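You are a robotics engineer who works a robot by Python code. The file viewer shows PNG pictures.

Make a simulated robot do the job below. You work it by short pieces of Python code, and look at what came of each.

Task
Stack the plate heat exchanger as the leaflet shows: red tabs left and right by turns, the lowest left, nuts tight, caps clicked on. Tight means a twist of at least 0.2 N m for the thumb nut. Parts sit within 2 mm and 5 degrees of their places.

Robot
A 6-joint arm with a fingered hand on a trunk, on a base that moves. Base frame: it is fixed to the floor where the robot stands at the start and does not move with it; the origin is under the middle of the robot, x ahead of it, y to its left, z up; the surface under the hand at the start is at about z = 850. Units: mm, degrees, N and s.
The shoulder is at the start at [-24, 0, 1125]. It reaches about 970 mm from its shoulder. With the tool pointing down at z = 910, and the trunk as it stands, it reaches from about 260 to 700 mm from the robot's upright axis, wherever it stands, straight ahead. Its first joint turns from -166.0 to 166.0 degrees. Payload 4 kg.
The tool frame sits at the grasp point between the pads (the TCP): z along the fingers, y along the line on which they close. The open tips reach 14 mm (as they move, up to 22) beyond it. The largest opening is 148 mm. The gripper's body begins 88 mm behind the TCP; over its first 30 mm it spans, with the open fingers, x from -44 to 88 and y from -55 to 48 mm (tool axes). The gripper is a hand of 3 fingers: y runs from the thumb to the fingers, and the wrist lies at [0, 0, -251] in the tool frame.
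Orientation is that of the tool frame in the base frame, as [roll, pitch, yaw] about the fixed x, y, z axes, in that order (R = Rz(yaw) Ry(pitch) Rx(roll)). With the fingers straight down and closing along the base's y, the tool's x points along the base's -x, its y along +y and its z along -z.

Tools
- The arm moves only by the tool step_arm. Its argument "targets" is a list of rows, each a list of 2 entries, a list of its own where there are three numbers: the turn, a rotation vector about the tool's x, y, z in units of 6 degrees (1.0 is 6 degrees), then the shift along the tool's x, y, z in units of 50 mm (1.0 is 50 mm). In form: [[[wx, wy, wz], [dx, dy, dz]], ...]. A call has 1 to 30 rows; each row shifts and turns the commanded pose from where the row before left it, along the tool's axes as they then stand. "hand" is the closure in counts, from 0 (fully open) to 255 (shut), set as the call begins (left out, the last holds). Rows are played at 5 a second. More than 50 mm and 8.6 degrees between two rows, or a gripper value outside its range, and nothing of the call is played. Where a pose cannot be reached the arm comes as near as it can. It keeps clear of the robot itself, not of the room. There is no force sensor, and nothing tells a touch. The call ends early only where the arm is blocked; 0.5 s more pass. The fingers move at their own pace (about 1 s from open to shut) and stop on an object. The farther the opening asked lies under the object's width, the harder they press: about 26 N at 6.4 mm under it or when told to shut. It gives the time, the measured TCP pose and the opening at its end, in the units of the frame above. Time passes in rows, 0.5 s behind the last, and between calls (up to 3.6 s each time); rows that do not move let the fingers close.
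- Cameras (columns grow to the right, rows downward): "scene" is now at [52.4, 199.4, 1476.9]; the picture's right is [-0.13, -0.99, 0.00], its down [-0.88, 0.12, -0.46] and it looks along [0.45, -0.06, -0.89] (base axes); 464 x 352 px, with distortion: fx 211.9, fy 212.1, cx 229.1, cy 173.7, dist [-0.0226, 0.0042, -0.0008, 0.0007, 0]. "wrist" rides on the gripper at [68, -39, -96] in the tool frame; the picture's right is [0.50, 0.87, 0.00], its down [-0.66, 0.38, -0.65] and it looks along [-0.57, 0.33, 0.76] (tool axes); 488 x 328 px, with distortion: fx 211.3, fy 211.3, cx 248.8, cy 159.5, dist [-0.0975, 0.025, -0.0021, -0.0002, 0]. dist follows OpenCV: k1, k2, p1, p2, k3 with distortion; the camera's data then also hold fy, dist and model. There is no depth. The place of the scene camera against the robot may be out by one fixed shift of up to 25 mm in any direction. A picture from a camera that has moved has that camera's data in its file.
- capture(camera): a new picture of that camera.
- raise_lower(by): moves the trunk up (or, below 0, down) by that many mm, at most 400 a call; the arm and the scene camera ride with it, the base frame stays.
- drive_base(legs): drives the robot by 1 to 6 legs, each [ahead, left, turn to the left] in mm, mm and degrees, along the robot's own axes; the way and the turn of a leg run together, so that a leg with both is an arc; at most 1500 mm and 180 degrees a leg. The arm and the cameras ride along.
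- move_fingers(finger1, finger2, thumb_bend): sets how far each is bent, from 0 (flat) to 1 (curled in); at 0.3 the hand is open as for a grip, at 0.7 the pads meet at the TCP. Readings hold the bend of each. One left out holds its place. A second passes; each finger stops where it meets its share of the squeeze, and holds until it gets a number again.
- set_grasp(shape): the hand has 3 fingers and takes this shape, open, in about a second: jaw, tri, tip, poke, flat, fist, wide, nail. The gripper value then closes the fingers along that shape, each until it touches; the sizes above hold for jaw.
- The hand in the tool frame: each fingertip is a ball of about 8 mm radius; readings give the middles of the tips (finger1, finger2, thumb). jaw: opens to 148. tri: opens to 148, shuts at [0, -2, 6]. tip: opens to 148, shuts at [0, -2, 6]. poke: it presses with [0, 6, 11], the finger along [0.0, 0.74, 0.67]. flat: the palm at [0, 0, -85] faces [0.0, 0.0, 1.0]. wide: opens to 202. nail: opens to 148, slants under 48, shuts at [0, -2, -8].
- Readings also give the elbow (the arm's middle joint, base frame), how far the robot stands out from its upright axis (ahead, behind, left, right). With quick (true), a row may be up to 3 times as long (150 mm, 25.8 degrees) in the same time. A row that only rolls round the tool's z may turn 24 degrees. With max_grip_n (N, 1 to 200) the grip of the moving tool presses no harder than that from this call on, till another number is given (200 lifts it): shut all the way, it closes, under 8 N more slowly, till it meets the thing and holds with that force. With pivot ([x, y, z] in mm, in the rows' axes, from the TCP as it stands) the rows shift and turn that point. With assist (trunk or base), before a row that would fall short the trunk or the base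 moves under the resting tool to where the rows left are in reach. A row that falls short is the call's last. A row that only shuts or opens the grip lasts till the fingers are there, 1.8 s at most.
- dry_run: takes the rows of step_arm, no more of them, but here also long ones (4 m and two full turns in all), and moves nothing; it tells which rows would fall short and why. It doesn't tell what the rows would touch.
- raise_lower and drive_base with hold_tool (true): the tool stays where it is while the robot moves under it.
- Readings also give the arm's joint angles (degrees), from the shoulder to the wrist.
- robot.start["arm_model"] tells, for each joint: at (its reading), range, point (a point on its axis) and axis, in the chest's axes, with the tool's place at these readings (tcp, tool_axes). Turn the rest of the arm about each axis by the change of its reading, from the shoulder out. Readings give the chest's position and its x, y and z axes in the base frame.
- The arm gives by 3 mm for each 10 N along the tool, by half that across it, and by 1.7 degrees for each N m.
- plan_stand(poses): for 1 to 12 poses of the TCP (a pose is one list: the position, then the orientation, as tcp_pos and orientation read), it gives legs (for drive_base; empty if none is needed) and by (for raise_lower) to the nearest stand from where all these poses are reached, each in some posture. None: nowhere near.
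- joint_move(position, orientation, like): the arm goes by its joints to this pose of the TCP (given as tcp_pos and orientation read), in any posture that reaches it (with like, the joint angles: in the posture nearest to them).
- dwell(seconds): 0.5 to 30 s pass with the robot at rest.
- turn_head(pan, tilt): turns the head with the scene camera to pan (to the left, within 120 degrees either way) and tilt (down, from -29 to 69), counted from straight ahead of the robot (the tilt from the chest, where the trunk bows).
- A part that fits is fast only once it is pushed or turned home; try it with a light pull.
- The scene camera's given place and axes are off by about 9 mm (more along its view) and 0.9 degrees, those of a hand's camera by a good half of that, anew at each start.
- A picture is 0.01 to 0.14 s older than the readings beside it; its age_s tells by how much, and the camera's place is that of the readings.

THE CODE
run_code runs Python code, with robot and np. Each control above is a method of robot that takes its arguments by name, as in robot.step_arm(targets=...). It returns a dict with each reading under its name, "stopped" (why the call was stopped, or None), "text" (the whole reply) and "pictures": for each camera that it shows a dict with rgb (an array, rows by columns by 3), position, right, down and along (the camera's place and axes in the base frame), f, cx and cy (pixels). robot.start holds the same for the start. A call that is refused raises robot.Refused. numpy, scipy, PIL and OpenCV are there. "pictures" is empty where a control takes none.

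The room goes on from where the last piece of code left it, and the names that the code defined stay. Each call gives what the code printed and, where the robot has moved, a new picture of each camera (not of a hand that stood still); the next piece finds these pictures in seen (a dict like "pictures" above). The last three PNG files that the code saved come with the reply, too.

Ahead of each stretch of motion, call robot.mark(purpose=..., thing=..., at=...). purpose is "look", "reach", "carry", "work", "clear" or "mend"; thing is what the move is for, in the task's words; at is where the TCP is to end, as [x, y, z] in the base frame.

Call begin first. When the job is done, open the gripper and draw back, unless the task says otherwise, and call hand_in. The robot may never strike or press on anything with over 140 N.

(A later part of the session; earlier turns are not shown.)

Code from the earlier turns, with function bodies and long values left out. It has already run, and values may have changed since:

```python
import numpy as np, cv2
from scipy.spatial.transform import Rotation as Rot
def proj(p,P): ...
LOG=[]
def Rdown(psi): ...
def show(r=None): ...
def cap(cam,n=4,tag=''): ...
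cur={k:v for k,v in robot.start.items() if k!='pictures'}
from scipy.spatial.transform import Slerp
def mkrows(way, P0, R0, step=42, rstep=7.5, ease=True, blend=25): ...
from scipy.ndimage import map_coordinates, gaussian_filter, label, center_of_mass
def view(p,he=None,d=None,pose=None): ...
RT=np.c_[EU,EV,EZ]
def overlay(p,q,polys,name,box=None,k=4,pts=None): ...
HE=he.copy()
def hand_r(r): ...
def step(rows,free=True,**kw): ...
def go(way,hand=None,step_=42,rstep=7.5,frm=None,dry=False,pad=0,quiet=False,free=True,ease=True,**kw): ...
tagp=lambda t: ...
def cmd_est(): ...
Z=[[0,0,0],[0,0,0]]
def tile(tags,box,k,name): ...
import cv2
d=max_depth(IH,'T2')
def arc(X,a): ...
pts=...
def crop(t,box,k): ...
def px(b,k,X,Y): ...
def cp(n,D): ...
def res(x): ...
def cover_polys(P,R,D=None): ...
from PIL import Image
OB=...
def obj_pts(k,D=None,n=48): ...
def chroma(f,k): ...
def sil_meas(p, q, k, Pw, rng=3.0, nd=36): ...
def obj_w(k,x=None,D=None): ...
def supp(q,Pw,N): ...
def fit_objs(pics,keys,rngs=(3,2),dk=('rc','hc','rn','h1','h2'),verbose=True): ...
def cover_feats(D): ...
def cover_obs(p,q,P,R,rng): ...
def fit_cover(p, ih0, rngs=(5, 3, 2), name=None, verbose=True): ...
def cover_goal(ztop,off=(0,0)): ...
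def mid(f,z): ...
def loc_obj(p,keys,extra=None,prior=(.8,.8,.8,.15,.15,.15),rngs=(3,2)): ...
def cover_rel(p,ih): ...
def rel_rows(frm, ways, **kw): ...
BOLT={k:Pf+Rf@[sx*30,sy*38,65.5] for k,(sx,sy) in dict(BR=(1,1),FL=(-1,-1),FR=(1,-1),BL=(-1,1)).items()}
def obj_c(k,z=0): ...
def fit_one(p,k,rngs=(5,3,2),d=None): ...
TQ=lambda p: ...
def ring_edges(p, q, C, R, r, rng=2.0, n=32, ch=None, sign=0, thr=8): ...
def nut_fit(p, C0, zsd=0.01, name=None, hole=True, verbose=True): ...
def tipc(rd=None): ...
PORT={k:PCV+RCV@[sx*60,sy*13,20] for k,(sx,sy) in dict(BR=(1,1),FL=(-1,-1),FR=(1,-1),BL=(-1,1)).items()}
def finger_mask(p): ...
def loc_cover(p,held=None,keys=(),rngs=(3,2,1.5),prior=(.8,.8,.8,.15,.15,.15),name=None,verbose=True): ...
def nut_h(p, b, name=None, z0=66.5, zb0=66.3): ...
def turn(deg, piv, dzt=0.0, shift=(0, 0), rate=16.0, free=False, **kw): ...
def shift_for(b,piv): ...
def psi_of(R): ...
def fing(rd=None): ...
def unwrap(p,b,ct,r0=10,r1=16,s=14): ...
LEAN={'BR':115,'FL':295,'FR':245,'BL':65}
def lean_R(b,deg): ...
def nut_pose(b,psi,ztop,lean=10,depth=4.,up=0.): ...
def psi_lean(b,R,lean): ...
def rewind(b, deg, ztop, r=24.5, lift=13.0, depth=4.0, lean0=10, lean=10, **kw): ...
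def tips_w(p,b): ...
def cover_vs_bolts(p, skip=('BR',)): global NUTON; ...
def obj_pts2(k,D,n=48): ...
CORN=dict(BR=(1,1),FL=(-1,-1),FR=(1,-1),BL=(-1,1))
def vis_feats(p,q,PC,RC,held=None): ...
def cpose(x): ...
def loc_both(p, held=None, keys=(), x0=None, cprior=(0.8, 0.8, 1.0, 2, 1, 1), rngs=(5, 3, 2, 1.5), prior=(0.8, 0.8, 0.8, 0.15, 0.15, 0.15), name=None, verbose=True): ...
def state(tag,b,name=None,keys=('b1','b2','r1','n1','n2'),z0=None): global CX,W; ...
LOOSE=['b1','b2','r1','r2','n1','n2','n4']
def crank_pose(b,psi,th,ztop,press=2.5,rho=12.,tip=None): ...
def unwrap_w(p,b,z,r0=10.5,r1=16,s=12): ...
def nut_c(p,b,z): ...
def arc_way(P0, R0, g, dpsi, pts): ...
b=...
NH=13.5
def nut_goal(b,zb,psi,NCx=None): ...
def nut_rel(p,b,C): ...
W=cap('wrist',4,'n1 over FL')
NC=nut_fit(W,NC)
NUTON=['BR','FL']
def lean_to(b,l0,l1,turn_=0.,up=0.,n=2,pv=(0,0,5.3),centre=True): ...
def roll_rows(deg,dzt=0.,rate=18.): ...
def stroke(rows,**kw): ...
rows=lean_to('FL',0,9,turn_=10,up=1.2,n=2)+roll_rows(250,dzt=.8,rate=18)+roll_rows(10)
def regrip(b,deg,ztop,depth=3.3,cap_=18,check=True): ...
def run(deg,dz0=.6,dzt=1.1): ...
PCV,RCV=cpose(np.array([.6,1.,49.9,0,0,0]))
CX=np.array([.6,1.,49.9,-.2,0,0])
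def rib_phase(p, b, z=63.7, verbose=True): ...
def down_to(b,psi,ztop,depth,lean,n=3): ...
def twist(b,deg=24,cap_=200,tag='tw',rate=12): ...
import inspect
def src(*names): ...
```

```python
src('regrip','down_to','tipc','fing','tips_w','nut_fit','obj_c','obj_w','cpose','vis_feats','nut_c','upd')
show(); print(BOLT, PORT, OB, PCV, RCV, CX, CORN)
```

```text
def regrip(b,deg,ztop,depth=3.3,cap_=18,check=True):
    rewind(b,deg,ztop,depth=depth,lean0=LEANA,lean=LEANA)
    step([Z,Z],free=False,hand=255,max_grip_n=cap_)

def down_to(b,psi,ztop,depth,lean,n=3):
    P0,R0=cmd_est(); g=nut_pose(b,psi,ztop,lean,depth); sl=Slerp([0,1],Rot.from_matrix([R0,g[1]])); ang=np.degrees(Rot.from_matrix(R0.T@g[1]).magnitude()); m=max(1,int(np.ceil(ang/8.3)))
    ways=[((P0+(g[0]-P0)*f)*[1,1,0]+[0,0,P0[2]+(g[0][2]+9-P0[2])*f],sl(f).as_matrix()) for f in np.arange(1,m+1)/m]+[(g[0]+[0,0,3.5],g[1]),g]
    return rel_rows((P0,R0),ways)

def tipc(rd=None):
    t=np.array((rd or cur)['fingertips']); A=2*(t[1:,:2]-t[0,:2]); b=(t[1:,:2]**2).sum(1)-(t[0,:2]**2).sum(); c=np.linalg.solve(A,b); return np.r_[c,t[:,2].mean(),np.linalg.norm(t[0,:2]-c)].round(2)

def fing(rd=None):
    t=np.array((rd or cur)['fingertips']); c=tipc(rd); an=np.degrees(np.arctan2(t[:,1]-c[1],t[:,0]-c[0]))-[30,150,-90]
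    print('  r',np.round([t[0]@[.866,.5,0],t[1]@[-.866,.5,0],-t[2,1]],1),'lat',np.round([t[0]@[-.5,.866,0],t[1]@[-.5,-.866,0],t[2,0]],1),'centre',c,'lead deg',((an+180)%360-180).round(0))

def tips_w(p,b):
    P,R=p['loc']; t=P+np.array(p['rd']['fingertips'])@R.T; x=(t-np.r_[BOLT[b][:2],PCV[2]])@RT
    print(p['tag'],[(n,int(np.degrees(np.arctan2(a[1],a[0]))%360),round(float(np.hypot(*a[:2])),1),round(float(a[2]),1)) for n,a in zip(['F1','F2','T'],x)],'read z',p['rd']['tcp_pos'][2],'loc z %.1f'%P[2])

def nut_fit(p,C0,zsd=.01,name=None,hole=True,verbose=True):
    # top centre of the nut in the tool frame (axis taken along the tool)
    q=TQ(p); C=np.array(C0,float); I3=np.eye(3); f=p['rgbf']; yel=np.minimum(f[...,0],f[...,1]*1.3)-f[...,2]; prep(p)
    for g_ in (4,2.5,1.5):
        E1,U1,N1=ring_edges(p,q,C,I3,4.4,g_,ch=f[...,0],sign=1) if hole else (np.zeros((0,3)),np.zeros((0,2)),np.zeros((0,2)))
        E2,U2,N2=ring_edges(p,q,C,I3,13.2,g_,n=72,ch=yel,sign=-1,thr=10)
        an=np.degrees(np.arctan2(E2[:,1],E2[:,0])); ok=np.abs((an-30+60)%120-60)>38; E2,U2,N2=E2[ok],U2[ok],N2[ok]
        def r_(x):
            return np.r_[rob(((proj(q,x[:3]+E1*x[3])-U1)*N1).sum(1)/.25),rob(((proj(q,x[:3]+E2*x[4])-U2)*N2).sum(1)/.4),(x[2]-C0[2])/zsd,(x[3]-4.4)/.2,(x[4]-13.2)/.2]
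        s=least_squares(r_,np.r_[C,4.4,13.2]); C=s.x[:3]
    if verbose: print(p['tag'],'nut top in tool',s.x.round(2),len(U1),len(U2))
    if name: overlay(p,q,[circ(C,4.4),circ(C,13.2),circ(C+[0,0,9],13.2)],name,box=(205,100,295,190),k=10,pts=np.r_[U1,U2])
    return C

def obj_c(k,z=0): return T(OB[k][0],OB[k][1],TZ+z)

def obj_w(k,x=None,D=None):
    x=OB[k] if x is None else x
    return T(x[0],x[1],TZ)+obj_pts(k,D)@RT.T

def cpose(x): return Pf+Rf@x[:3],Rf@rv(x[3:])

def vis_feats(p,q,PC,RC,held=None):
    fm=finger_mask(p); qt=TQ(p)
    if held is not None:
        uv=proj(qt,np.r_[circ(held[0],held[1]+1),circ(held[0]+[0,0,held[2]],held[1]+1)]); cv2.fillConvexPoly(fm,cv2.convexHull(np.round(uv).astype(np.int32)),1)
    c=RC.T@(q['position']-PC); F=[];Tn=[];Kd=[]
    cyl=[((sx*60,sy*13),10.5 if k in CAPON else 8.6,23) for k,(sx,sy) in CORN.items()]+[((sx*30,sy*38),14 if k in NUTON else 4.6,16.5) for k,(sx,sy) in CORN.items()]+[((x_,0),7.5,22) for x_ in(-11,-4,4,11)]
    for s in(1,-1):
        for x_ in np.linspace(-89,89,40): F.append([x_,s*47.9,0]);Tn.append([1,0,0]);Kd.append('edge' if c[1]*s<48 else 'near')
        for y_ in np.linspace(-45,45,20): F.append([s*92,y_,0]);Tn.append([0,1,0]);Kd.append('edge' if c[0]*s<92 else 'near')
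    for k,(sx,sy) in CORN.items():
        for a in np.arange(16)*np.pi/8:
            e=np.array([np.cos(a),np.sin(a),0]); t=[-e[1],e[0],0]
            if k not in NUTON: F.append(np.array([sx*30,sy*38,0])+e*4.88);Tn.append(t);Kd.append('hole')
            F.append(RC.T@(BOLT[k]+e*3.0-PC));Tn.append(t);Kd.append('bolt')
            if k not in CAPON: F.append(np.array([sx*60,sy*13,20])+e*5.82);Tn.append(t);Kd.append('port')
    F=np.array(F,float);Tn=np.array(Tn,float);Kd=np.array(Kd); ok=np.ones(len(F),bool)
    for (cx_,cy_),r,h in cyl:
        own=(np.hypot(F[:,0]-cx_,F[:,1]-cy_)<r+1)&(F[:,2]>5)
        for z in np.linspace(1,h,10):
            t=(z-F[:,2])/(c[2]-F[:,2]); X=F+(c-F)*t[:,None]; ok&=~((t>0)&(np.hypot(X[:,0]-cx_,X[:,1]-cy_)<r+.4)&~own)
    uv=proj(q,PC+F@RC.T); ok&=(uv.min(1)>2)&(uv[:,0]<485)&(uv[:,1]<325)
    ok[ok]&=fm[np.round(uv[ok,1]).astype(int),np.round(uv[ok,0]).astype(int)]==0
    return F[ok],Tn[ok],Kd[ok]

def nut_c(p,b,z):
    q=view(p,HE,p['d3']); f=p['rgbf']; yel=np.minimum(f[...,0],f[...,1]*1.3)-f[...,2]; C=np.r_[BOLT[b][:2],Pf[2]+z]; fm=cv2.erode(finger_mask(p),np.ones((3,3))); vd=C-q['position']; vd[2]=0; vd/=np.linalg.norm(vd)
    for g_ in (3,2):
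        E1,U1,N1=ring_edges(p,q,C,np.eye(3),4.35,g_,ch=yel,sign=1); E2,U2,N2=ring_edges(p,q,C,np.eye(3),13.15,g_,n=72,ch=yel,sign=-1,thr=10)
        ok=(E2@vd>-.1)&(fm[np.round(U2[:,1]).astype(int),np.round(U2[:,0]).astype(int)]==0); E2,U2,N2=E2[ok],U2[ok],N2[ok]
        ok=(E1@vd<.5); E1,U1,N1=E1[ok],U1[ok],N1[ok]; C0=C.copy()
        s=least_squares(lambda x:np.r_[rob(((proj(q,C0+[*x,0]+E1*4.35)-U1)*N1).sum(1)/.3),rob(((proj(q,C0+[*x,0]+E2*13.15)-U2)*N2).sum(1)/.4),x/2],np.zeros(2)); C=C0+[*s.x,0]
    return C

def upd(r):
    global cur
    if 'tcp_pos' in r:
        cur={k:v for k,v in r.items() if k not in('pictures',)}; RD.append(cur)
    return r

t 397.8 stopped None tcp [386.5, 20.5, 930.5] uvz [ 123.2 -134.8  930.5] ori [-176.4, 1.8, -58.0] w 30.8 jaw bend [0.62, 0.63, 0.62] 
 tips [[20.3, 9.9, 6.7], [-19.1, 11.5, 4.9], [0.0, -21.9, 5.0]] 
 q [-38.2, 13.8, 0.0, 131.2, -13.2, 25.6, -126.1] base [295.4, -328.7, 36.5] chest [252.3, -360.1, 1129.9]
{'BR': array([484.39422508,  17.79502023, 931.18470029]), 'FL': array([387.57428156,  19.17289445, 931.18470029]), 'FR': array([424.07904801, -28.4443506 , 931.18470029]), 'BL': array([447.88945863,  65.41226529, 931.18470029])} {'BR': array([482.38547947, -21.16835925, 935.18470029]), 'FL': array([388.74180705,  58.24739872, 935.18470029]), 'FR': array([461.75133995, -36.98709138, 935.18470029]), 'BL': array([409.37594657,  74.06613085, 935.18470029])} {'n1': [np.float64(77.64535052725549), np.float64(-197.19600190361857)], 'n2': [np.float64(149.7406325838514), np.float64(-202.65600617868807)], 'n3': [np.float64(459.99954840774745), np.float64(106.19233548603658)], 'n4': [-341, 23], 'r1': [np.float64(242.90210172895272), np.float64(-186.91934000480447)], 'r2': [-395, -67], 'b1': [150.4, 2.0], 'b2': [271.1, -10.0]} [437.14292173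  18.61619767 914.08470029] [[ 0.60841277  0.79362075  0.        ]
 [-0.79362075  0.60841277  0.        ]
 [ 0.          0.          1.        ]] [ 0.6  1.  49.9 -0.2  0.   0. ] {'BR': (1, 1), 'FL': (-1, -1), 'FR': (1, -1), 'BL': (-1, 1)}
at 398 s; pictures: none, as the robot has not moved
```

```python
S=cap('scene',4,'s_ctx'); Image.fromarray(S['rgb']).resize((1392,1056),Image.BICUBIC).save('s.png')
W=cap('wrist',4,'w_ctx'); Image.fromarray(W['rgb']).resize((1464,984),Image.BICUBIC).save('w.png')
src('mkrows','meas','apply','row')
print(NC,NH, RT, LEAN)
```

```text
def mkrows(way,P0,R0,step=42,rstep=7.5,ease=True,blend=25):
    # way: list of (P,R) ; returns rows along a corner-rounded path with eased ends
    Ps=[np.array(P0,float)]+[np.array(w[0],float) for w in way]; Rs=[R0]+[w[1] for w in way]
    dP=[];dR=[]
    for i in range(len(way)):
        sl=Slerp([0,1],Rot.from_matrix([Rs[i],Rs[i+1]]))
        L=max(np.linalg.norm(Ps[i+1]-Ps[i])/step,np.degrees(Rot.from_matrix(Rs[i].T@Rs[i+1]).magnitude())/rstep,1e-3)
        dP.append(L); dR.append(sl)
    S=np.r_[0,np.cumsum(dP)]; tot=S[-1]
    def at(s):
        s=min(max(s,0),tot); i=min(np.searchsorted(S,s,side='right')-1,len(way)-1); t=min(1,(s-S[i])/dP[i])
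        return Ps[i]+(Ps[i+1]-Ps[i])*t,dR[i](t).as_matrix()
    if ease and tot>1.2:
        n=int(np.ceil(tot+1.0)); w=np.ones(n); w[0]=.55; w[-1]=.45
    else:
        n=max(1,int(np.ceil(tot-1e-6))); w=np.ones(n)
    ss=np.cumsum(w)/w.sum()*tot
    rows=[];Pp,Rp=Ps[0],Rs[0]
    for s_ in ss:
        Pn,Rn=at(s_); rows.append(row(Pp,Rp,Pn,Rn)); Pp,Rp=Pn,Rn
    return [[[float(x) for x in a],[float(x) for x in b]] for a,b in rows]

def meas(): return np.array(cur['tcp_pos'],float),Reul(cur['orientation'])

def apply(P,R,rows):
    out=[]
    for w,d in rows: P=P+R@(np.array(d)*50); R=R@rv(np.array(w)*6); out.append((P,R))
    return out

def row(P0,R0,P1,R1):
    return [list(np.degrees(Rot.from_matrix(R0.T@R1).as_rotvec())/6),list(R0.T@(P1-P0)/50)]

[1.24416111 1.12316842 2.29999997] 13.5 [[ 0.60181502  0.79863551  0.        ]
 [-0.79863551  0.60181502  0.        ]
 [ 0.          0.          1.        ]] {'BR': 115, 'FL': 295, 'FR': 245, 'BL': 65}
at 398 s; pictures: s.png, w.png
```

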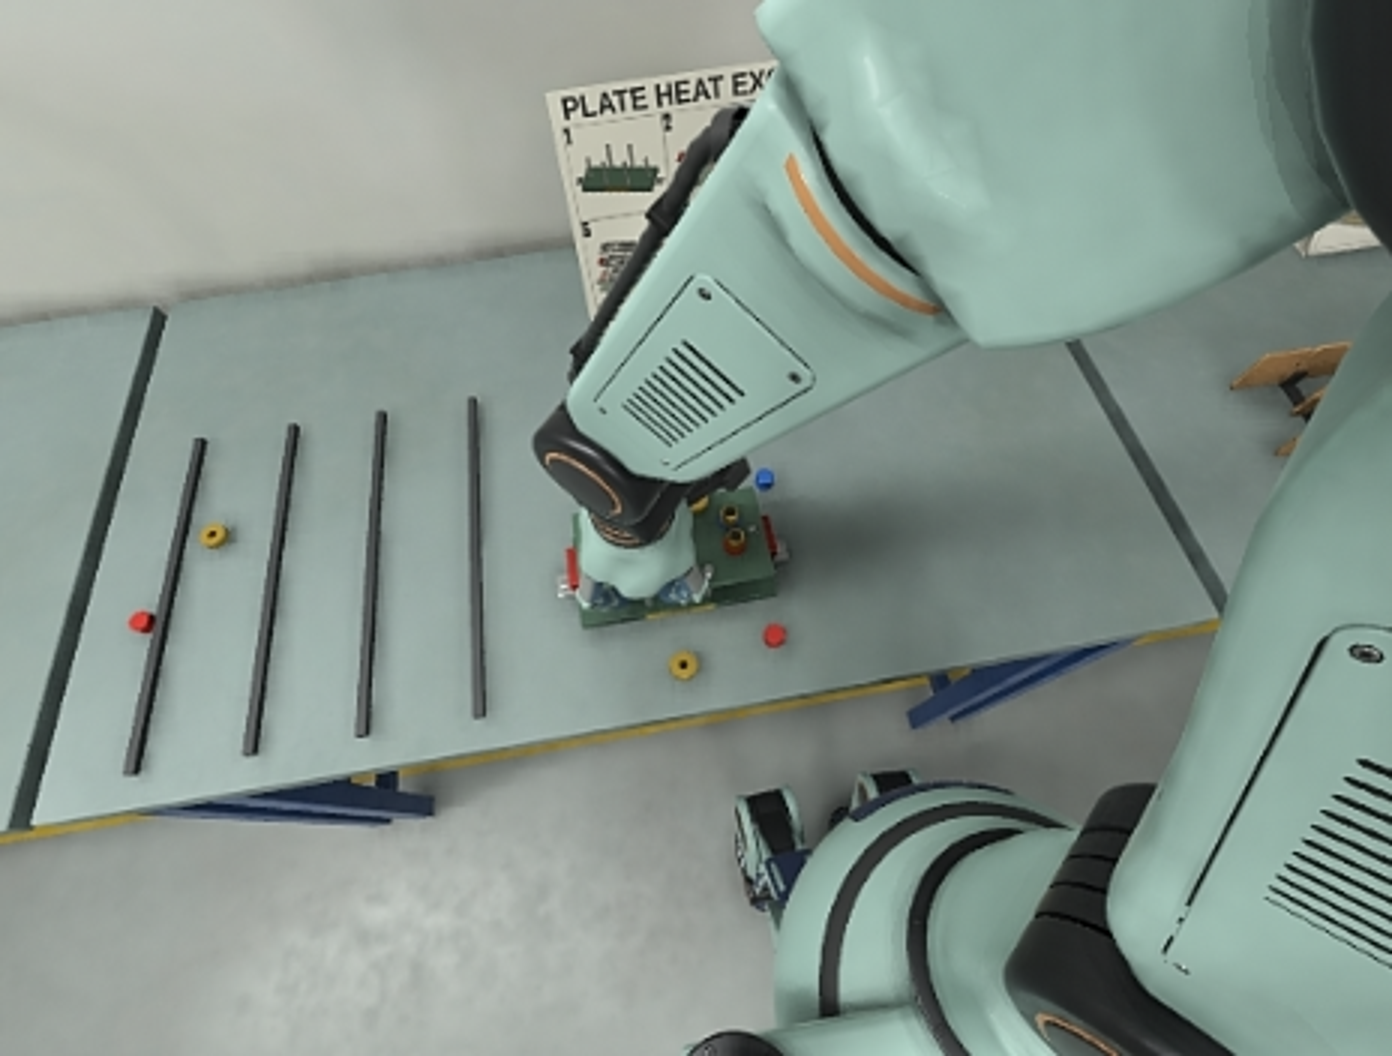

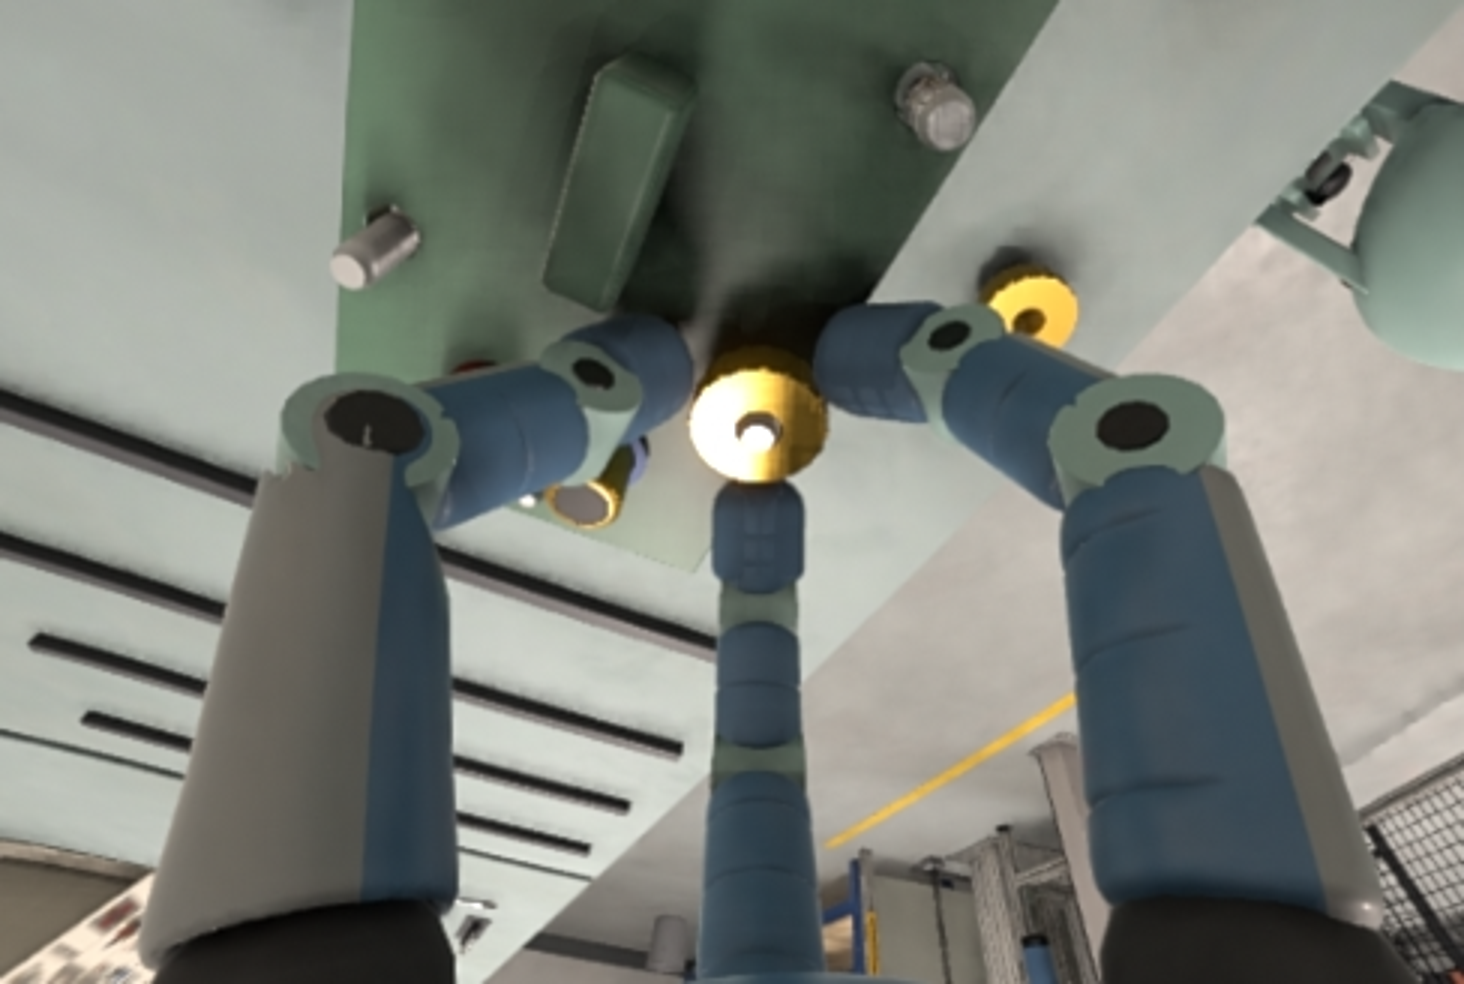

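```python
print([(p['i'],p['cam'][0],p['tag']) for p in LOG[:60]])
print([(p['i'],p['tag']) for p in LOG if p['cam']=='scene'])
```

```text
[(0, 's', 'start'), (1, 'w', 'start'), (2, 's', 'stand1'), (3, 'w', 'stand1'), (4, 'w', 'pass frame'), (5, 's', ''), (6, 'w', 'above A'), (7, 's', ''), (8, 'w', 'pre A'), (9, 'w', 'grip A'), (10, 'w', 'lift A'), (11, 's', ''), (12, 'w', 'lift A2'), (13, 'w', 'lift A3'), (14, 'w', 'A over frame'), (15, 'w', 'A at tips'), (16, 'w', 'A on pins'), (17, 'w', 'A down'), (18, 'w', 'A released'), (19, 'w', 'after A'), (20, 'w', 'pre B'), (21, 'w', 'grip B'), (22, 'w', 'lift B'), (23, 'w', 'grip B2'), (24, 'w', 'grip B3'), (25, 'w', 'lift B2'), (26, 'w', 'B at tips'), (27, 'w', 'B down'), (28, 'w', 'after B'), (29, 'w', 'pre F'), (30, 'w', 'touch F'), (31, 'w', 'grip F'), (32, 'w', 'lift F'), (33, 'w', 'nail48'), (34, 'w', 'nail48+f'), (35, 'w', 'nail48+f2'), (36, 'w', 'pre F2'), (37, 'w', 'touch F2'), (38, 'w', 'grip F2'), (39, 'w', 'grip F3'), (40, 'w', 'grip F4'), (41, 'w', 'touch F5'), (42, 'w', 'grip F6'), (43, 'w', 'grip F7'), (44, 'w', 'lift F2'), (45, 'w', 'pre F8'), (46, 'w', 'touch F8'), (47, 'w', 'grip F8'), (48, 'w', 'n150'), (49, 'w', 'n132'), (50, 'w', 'touch F9'), (51, 'w', 'grip F9'), (52, 'w', 'grip F10'), (53, 'w', 'lift F3'), (54, 'w', 'pre F11'), (55, 'w', 'ctx2 F'), (56, 's', 'ctx2 S'), (57, 'w', 'drag F'), (58, 'w', 'grip F12'), (59, 'w', 'drag F2')]
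[(0, 'start'), (2, 'stand1'), (5, ''), (7, ''), (11, ''), (56, 'ctx2 S'), (68, 'after F'), (74, 'C dropped'), (105, 'stand2 S'), (135, 'after G S'), (151, 'scene cover'), (193, 'S tilt'), (198, 'S tilt2'), (233, 's_ctx')]
at 398 s; pictures: none, as the robot has not moved
```

```python
ims=[Image.fromarray(LOG[i]['rgb']).resize((696,528),Image.BICUBIC) for i in (0,2,105,151)]
o=Image.new('RGB',(1392,1056))
for i,m in enumerate(ims): o.paste(m,((i%2)*696,(i//2)*528))
o.save('s.png')
```

```text
at 398 s; pictures: s.png
```

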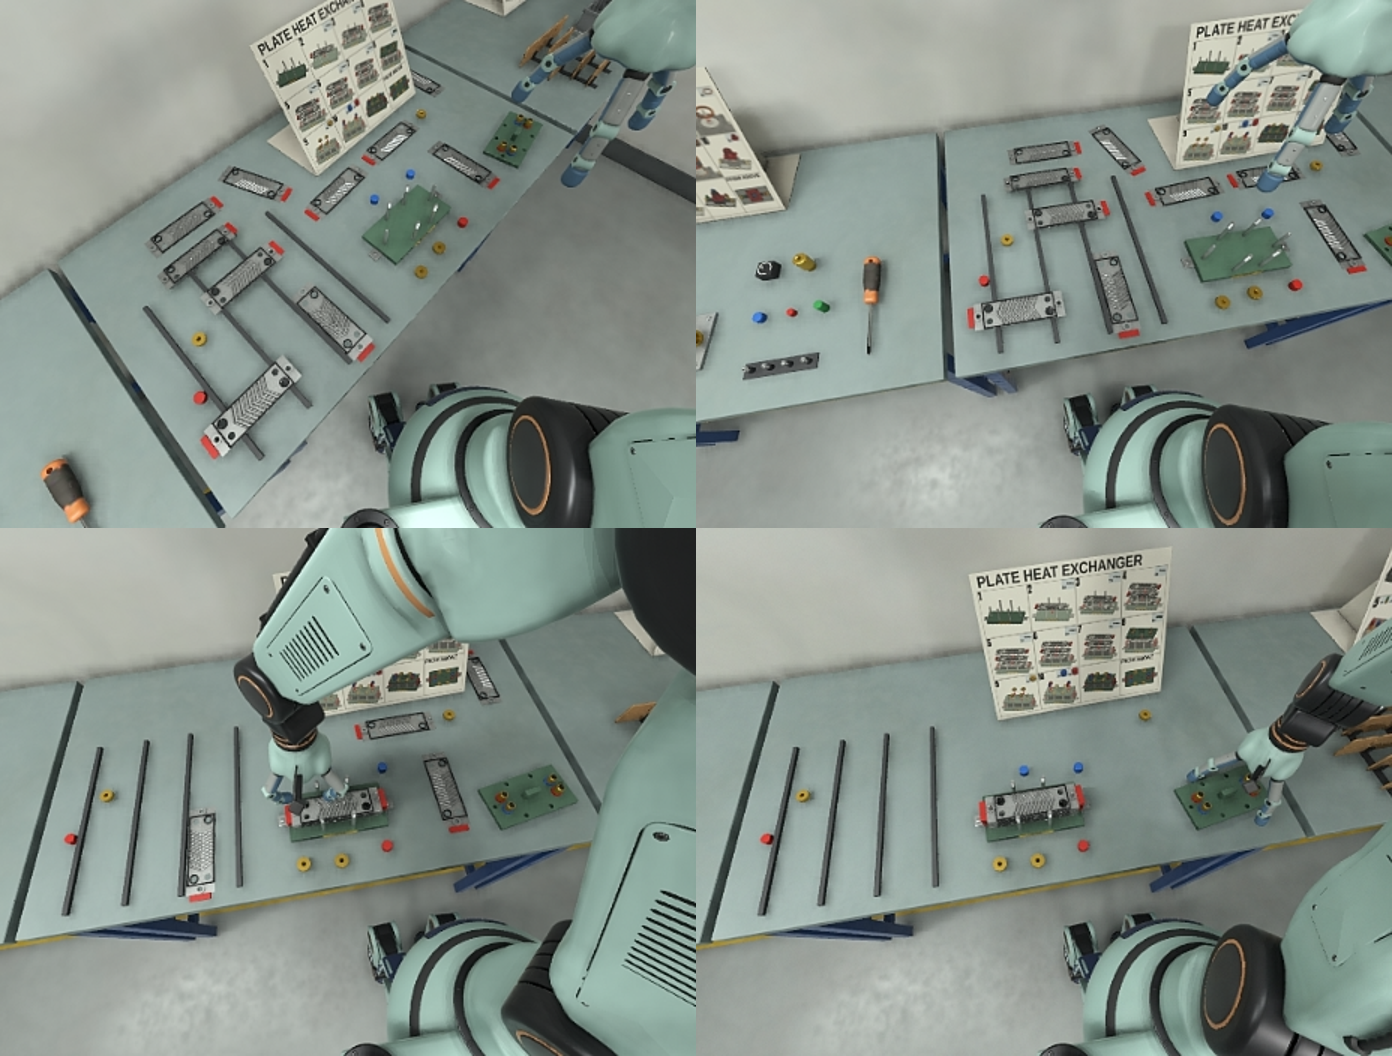

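```python
P0,R0=cmd_est(); ps=psi_lean('FL',R0,4); print(ps)
gn=obj_c('n2'); 
def way_n2(psi=157,zpre=897.3):
    g=(np.r_[gn[:2],zpre],Rdown(psi))
    return [(P0+[0,0,14],R0)]+arc_way(P0,R0,g,psi-ps,[(0.05,962,.15),(0.6,966,.5),(0.97,950,.8),(1,zpre,1)])
w_=way_n2()
go(w_+[(np.r_[gn[:2],867.3],Rdown(157))],frm=(P0,R0),dry=True)
rows=mkrows(w_+[(np.r_[gn[:2],867.3],Rdown(157))],P0,R0); print(robot.dry_run(targets=rows)['text'][:900])
```

```text
-148.0
43 would fall short: row 7, 8, 9, 10, 11, 12, 13, 14, 15, 16, 17, 18, 19, 20, 21, 22, 23, 24, 25, 26, 27, 28, 29, 30 (row 7: joint 6 at its end (1 is at the shoulder); short by 3.0 mm and 8.0 degrees; another posture of the arm reaches the last pose; with assist the robot looks for a place from which the rows are in reach)
Traceback (most recent call last):
  File "code236", line 8, in <module>
    rows=mkrows(w_+[(np.r_[gn[:2],867.3],Rdown(157))],P0,R0); print(robot.dry_run(targets=rows)['text'][:900])
                                                                    ~~~~~~~~~~~~~^^^^^^^^^^^^^^
Refused: the rows must be a list of 1 to 30 entries
at 398 s; pictures: scene, wrist
```

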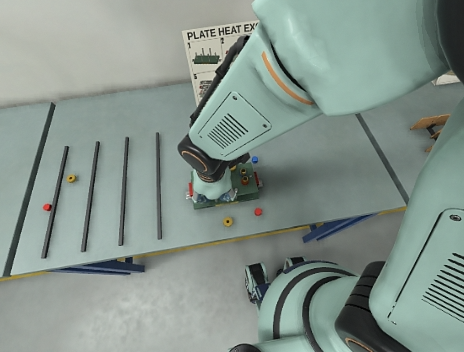

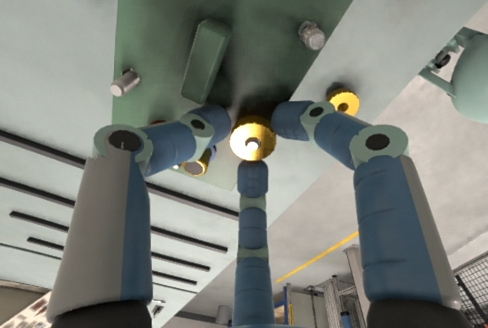

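```python
ps=ps%360
w_=way_n2()
rows=mkrows(w_+[(np.r_[gn[:2],867.3],Rdown(157))],P0,R0); print(len(rows),robot.dry_run(targets=rows)['text'][:900])
```

```text
10 every row is in reach
fingertips at the last pose, as now bent (base frame): [[331.0, -55.0, 861.0], [345.0, -18.0, 862.0], [369.0, -49.0, 862.0]]
at 398 s; pictures: scene, wrist
```

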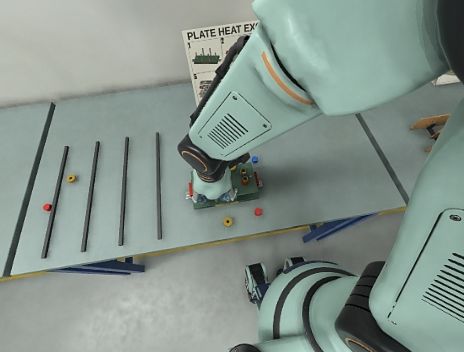

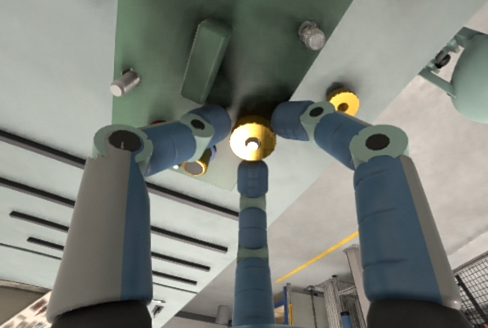

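```python
g=(np.r_[gn[:2],897.3],Rdown(157))
ways=[(P0+[0,0,7],R0),(P0+[0,0,22],R0)]+arc_way(P0,R0,g,157-ps,[(0.05,962,.12),(0.3,966,.26),(0.6,964,.40),(0.85,955,.54),(0.97,942,.68),(1,925,.81),(1,908,.93),(1,897.3,1)])
rows=rel_rows((P0,R0),ways); print([round(np.linalg.norm(r[0])*6,1) for r in rows])
robot.mark(purpose='reach',thing='thumb nut',at=[float(x) for x in np.r_[gn[:2],867.3]])
step(rows); show()
W=cap('wrist',4,'pre n2'); x,X=fit_one(W,'n2')
overlay(W,view(W,HE),[obj_w('n2',x)],'o.png',k=3,pts=None) if False else Image.fromarray(W['rgb']).resize((1464,984),Image.BICUBIC).save('o.png')
```

```text
[np.float64(0.0), np.float64(0.0), np.float64(6.6), np.float64(7.7), np.float64(7.7), np.float64(7.7), np.float64(7.7), np.float64(7.2), np.float64(6.6), np.float64(3.9)]
t 400.3 stopped None tcp [348.7, -42.0, 894.9] uvz [ 150.4 -202.6  894.9] ori [179.9, 0.1, -113.2] w 30.9 jaw bend [0.62, 0.62, 0.61] 
 tips [[20.4, 11.2, 6.5], [-18.7, 11.1, 4.0], [0.0, -21.9, 5.0]] 
 q [-40.8, 14.7, 0.0, 141.4, -15.6, 18.7, -65.1] base [295.5, -328.7, 36.5] chest [252.3, -360.1, 1129.9]
n2 [ 149.3  -201.25] was [ 149.74 -202.66] n 30 bias 0.35
at 400 s; pictures: scene, wrist, o.png
```

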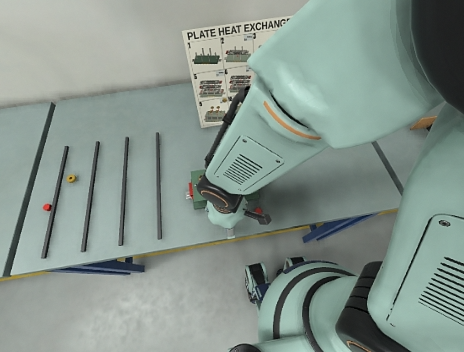

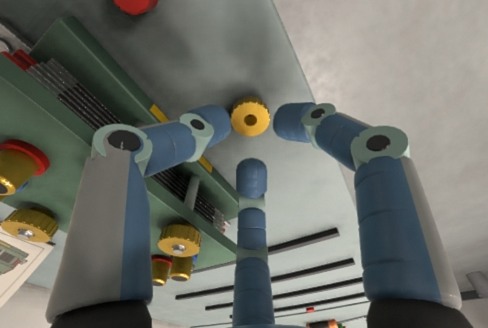

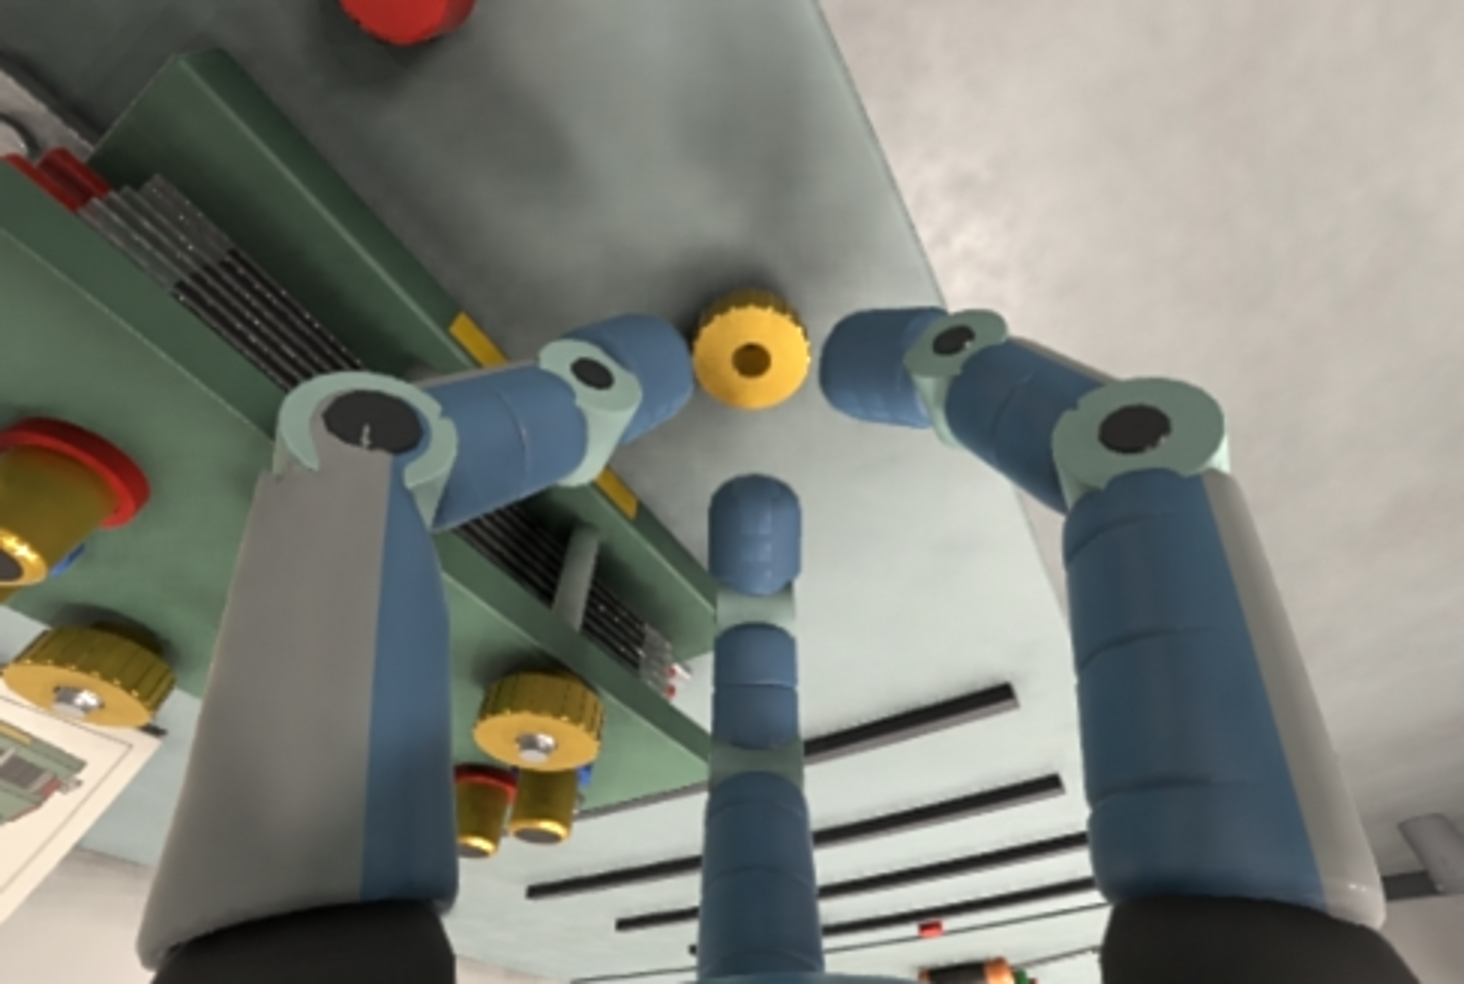

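```python
OB['n2']=list(x); gn=obj_c('n2'); Pm,Rm=W['tcp']; print(Pm)
Rg=Rdown(157)
rows=rel_rows((Pm,Rm),[(np.r_[gn[:2],884],Rg),(np.r_[gn[:2],872],Rg),(np.r_[gn[:2],867.3],Rg)])
step(rows,hand=186); show()
step([Z,Z],free=False,hand=255,max_grip_n=18); fing()
W=cap('wrist',4,'grip n2'); C=nut_fit(W,[0,0,2.3],zsd=1.,name='o.png')
```

```text
[348.7663155  -41.12649057 895.31466563]
t 401.2 stopped None tcp [349.3, -40.0, 868.0] uvz [ 149.1 -200.9  868. ] ori [-179.9, 0.0, -112.7] w 41.9 jaw bend [0.59, 0.59, 0.58] 
 tips [[24.4, 13.4, 5.9], [-23.9, 13.4, 4.8], [0.6, -28.1, 4.3]] 
 q [-40.2, 19.8, 0.0, 141.4, -20.8, 13.8, -60.9] base [295.4, -328.7, 36.5] chest [252.4, -360.0, 1129.9]
  r [17.2 16.8 17.6] lat [-0.1  0.6  0.1] centre [ 0.22 -0.42  5.17 17.18] lead deg [ 1.  1. -0.]
grip n2 nut top in tool [ 0.83 -0.41  2.23  4.47 13.2 ] 32 27
at 403 s; pictures: scene, wrist, o.png
```

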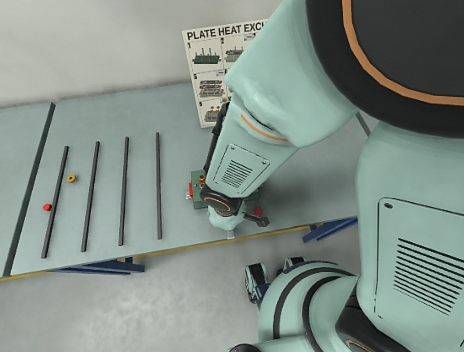

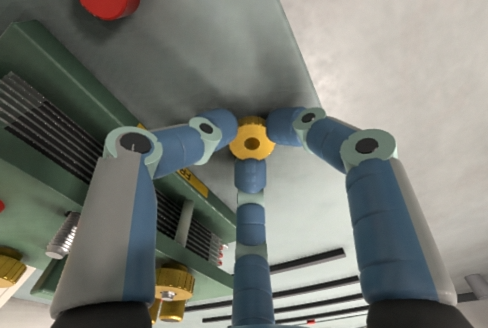

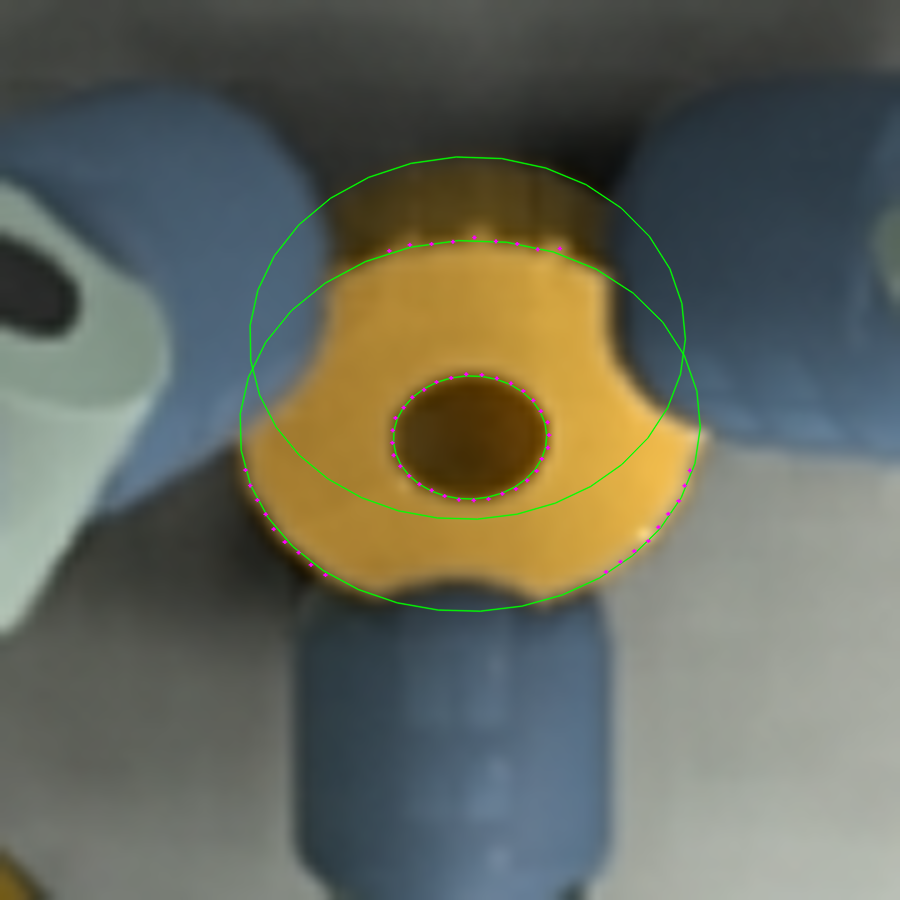

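```python
NC=C.copy(); LOOSE.remove('n2')
P0,R0=cmd_est(); Pm,Rm=W['tcp']; print(Pm-P0)
b='FR'; psi0=235; g=nut_goal(b,3.5,psi0)
pts=[(0,874,.02),(0,889,.10),(0.02,910,.2),(0.06,932,.3),(0.16,950,.4),(0.36,959,.5),(0.58,962,.6),(0.78,962,.7),(0.92,960,.8),(0.99,956,.9),(1,952.5,.97),(1,g[0][2],1)]
ways=arc_way(Pm,Rm,g,psi0-psi_of(Rm)%360,pts); rows=rel_rows((Pm,Rm),ways); print([round(float(np.linalg.norm(r[0])*6),1) for r in rows])
d=robot.dry_run(targets=rows)['text']; print(d[:200])
if d.startswith('every'):
    robot.mark(purpose='carry',thing='thumb nut',at=[float(x) for x in g[0]])
    step(rows); show(); fing()
    W=cap('wrist',4,'n2 over FR'); C=nut_fit(W,NC,zsd=.5); loc_both(W,held=(C,13.3,9),keys=['b1','b2','r1'],name='o.png'); nut_rel(W,b,C)
```

```text
Traceback (most recent call last):
  File "code240", line 2, in <module>
    P0,R0=cmd_est(); Pm,Rm=W['tcp']; print(Pm-P0)
                           ~^^^^^^^
KeyError: 'tcp'
at 403 s; pictures: none, as the robot has not moved
```

```python
view(W); Pm,Rm=W['tcp']; print(Pm-P0, LOOSE)
b='FR'; psi0=235; g=nut_goal(b,3.5,psi0)
pts=[(0,874,.02),(0,889,.10),(0.02,910,.2),(0.06,932,.3),(0.16,950,.4),(0.36,959,.5),(0.58,962,.6),(0.78,962,.7),(0.92,960,.8),(0.99,956,.9),(1,952.5,.97),(1,g[0][2],1)]
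ways=arc_way(Pm,Rm,g,psi0-psi_of(Rm)%360,pts); rows=rel_rows((Pm,Rm),ways); print([round(float(np.linalg.norm(r[0])*6),1) for r in rows])
d=robot.dry_run(targets=rows)['text']; print(d[:200])
if d.startswith('every'):
    robot.mark(purpose='carry',thing='thumb nut',at=[float(x) for x in g[0]])
    step(rows); show(); fing()
    W=cap('wrist',4,'n2 over FR'); C=nut_fit(W,NC,zsd=.5); loc_both(W,held=(C,13.3,9),keys=['b1','b2','r1'],name='o.png'); nut_rel(W,b,C)
```

```text
[ 0.93133392  0.34674263 -0.7151237 ] ['b1', 'b2', 'r1', 'r2', 'n4']
[1.6, 6.2, 7.8, 7.8, 7.8, 7.8, 7.8, 7.8, 7.8, 7.8, 5.4, 2.3]
every row is in reach
fingertips at the last pose, as now bent (base frame): [[430.0, -44.0, 946.0], [406.0, -25.0, 946.0], [433.0, -13.0, 946.0]]
t 405.5 stopped None tcp [422.6, -27.5, 950.1] uvz [ 183.3 -134.8  950.1] ori [-179.9, -0.2, -35.3] w 22.1 jaw bend [0.65, 0.66, 0.64] 
 tips [[15.0, 7.7, 5.1], [-14.0, 8.9, 4.4], [1.0, -16.7, 4.9]] 
 q [-30.0, 8.7, 0.0, 133.4, -7.6, 31.5, -162.2] base [295.5, -328.7, 36.5] chest [252.3, -360.1, 1129.9]
  r [16.8 16.6 16.7] lat [-0.8 -0.7  1. ] centre [ 0.16  0.    4.8  16.72] lead deg [-3. -2.  3.]
n2 over FR nut top in tool [ 0.98  0.04  2.13  4.4  13.32] 32 27
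n2 over FR d [-0.32 -1.43 -0.03 -0.12 -0.01  0.05] cover [ 0.53  0.94 50.17  0.3   0.02 -0.  ] sd [0.24 0.19 0.34 0.25 0.2  0.13] top at bolts {'BR': 50.4, 'FL': 50.0, 'FR': 50.0, 'BL': 50.4} 89 20 ['r1']
nut underside from bolt end (u,v,z) [-0.53 -1.52  3.78] tilt [0.19 0.11]
at 406 s; pictures: scene, wrist, o.png
```

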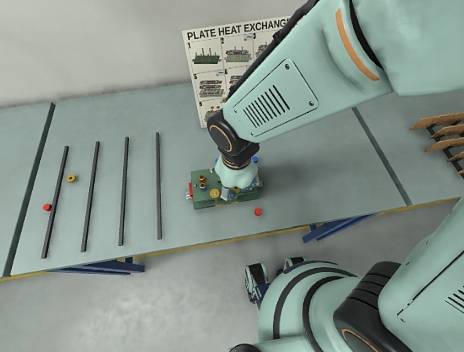

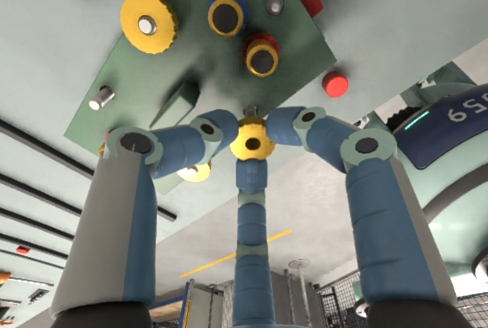

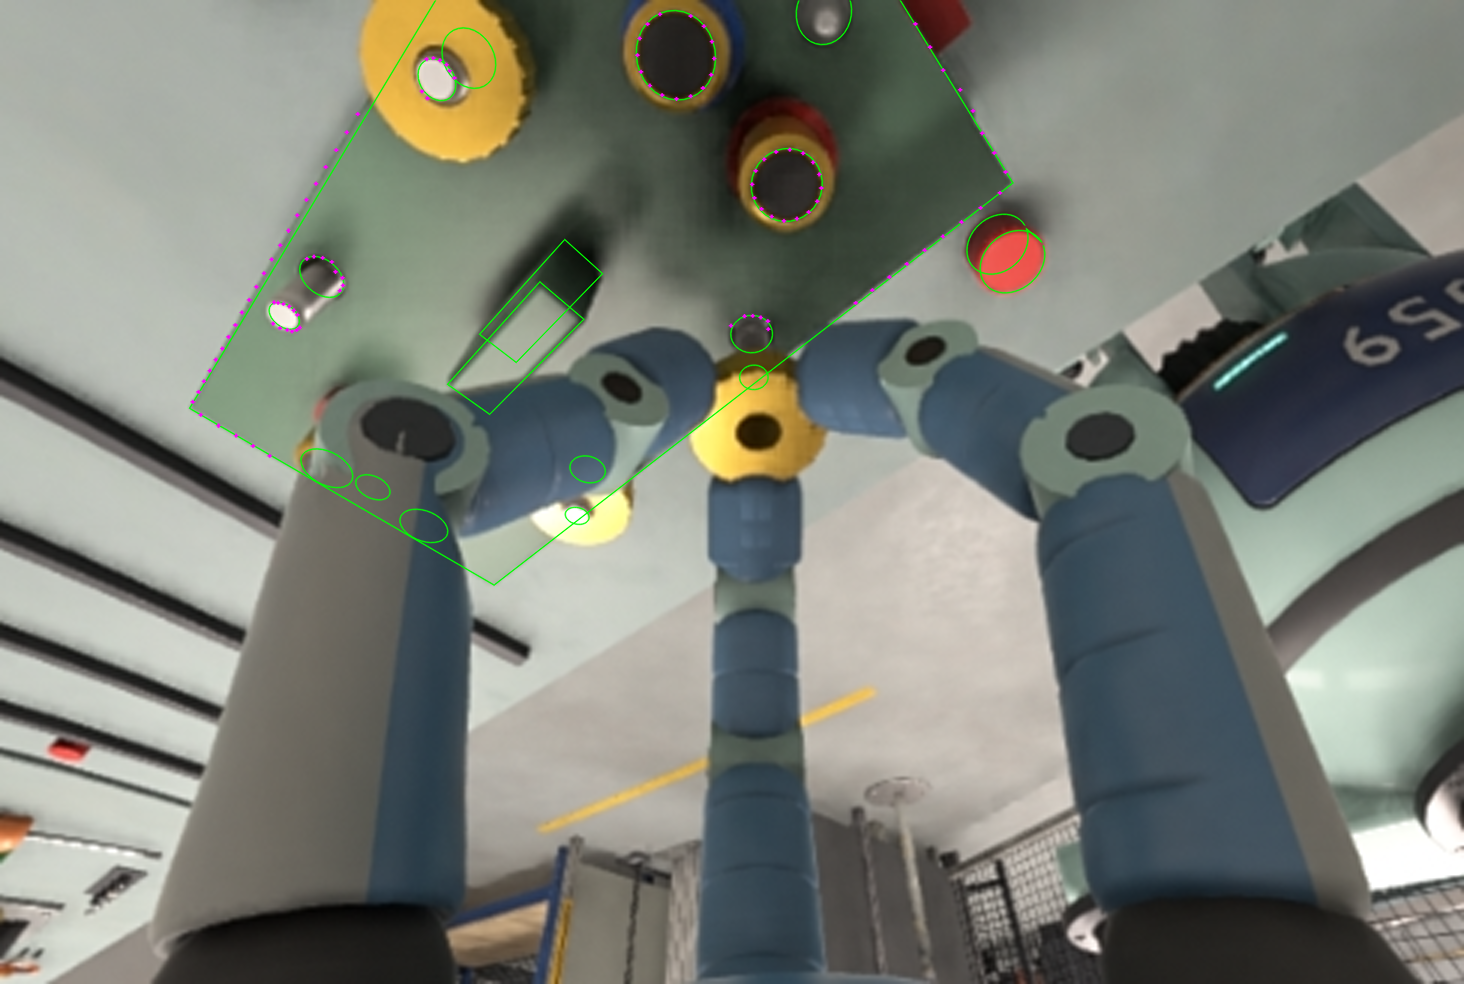

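```python
NC=C.copy()
ways=[nut_goal(b,zb,psi0) for zb in (3.2,1.5,-2,-7,-11.5,-14.5)]
rows=rel_rows(W['loc'],ways)
robot.mark(purpose='carry',thing='thumb nut',at=[float(x) for x in ways[-1][0]])
step(rows,free=False); show(); NUTON.append('FR')
ct=state('n2 on FR',b,name='o.png',keys=('b1','b2','r1'),z0=68); C=nut_fit(W,NC,zsd=1.)
```

```text
t 407.1 stopped None tcp [423.3, -27.2, 933.1] uvz [ 183.4 -134.1  933.1] ori [179.8, -0.1, -34.9] w 22.2 jaw bend [0.65, 0.66, 0.64] 
 tips [[15.0, 7.7, 5.1], [-14.0, 8.9, 4.4], [1.0, -16.7, 4.9]] 
 q [-29.4, 11.3, 0.0, 133.5, -7.8, 28.9, -162.8] base [295.4, -328.7, 36.5] chest [252.2, -360.3, 1130.0]
n2 on FR d [-0.09 -0.42  0.93 -0.04 -0.03  0.07] cover [ 0.56  0.51 49.69  0.14 -0.02  0.06] sd [0.19 0.15 0.28 0.23 0.17 0.12] top at bolts {'BR': 49.8, 'FL': 49.6, 'FR': 49.6, 'BL': 49.8} 86 41 ['r1']
n2 on FR nut top 68.08 lat 0.08 r 4.27 13.17 | bolt end 66.94 lat 0.11 r 3.03 | nut-bolt 1.14 32 18 32
   nut top in tool [0.87 0.21 1.84]
  r [16.8 16.6 16.7] lat [-0.8 -0.7  1. ] centre [ 0.16  0.    4.8  16.72] lead deg [-3. -2.  3.]
  J7 -162.8 psi -125.0 actual-cmd in tool [-0.45 -0.08 -1.32] yaw lag 0.08
n2 on FR [('F1', 350, 16.1, 15.0), ('F2', 228, 17.2, 15.6), ('T', 107, 16.8, 15.1)] read z 933.1 loc z 934.1
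n2 on FR nut top in tool [ 0.72  0.28  2.07  4.48 13.19] 32 27
at 407 s; pictures: scene, wrist, o.png
```

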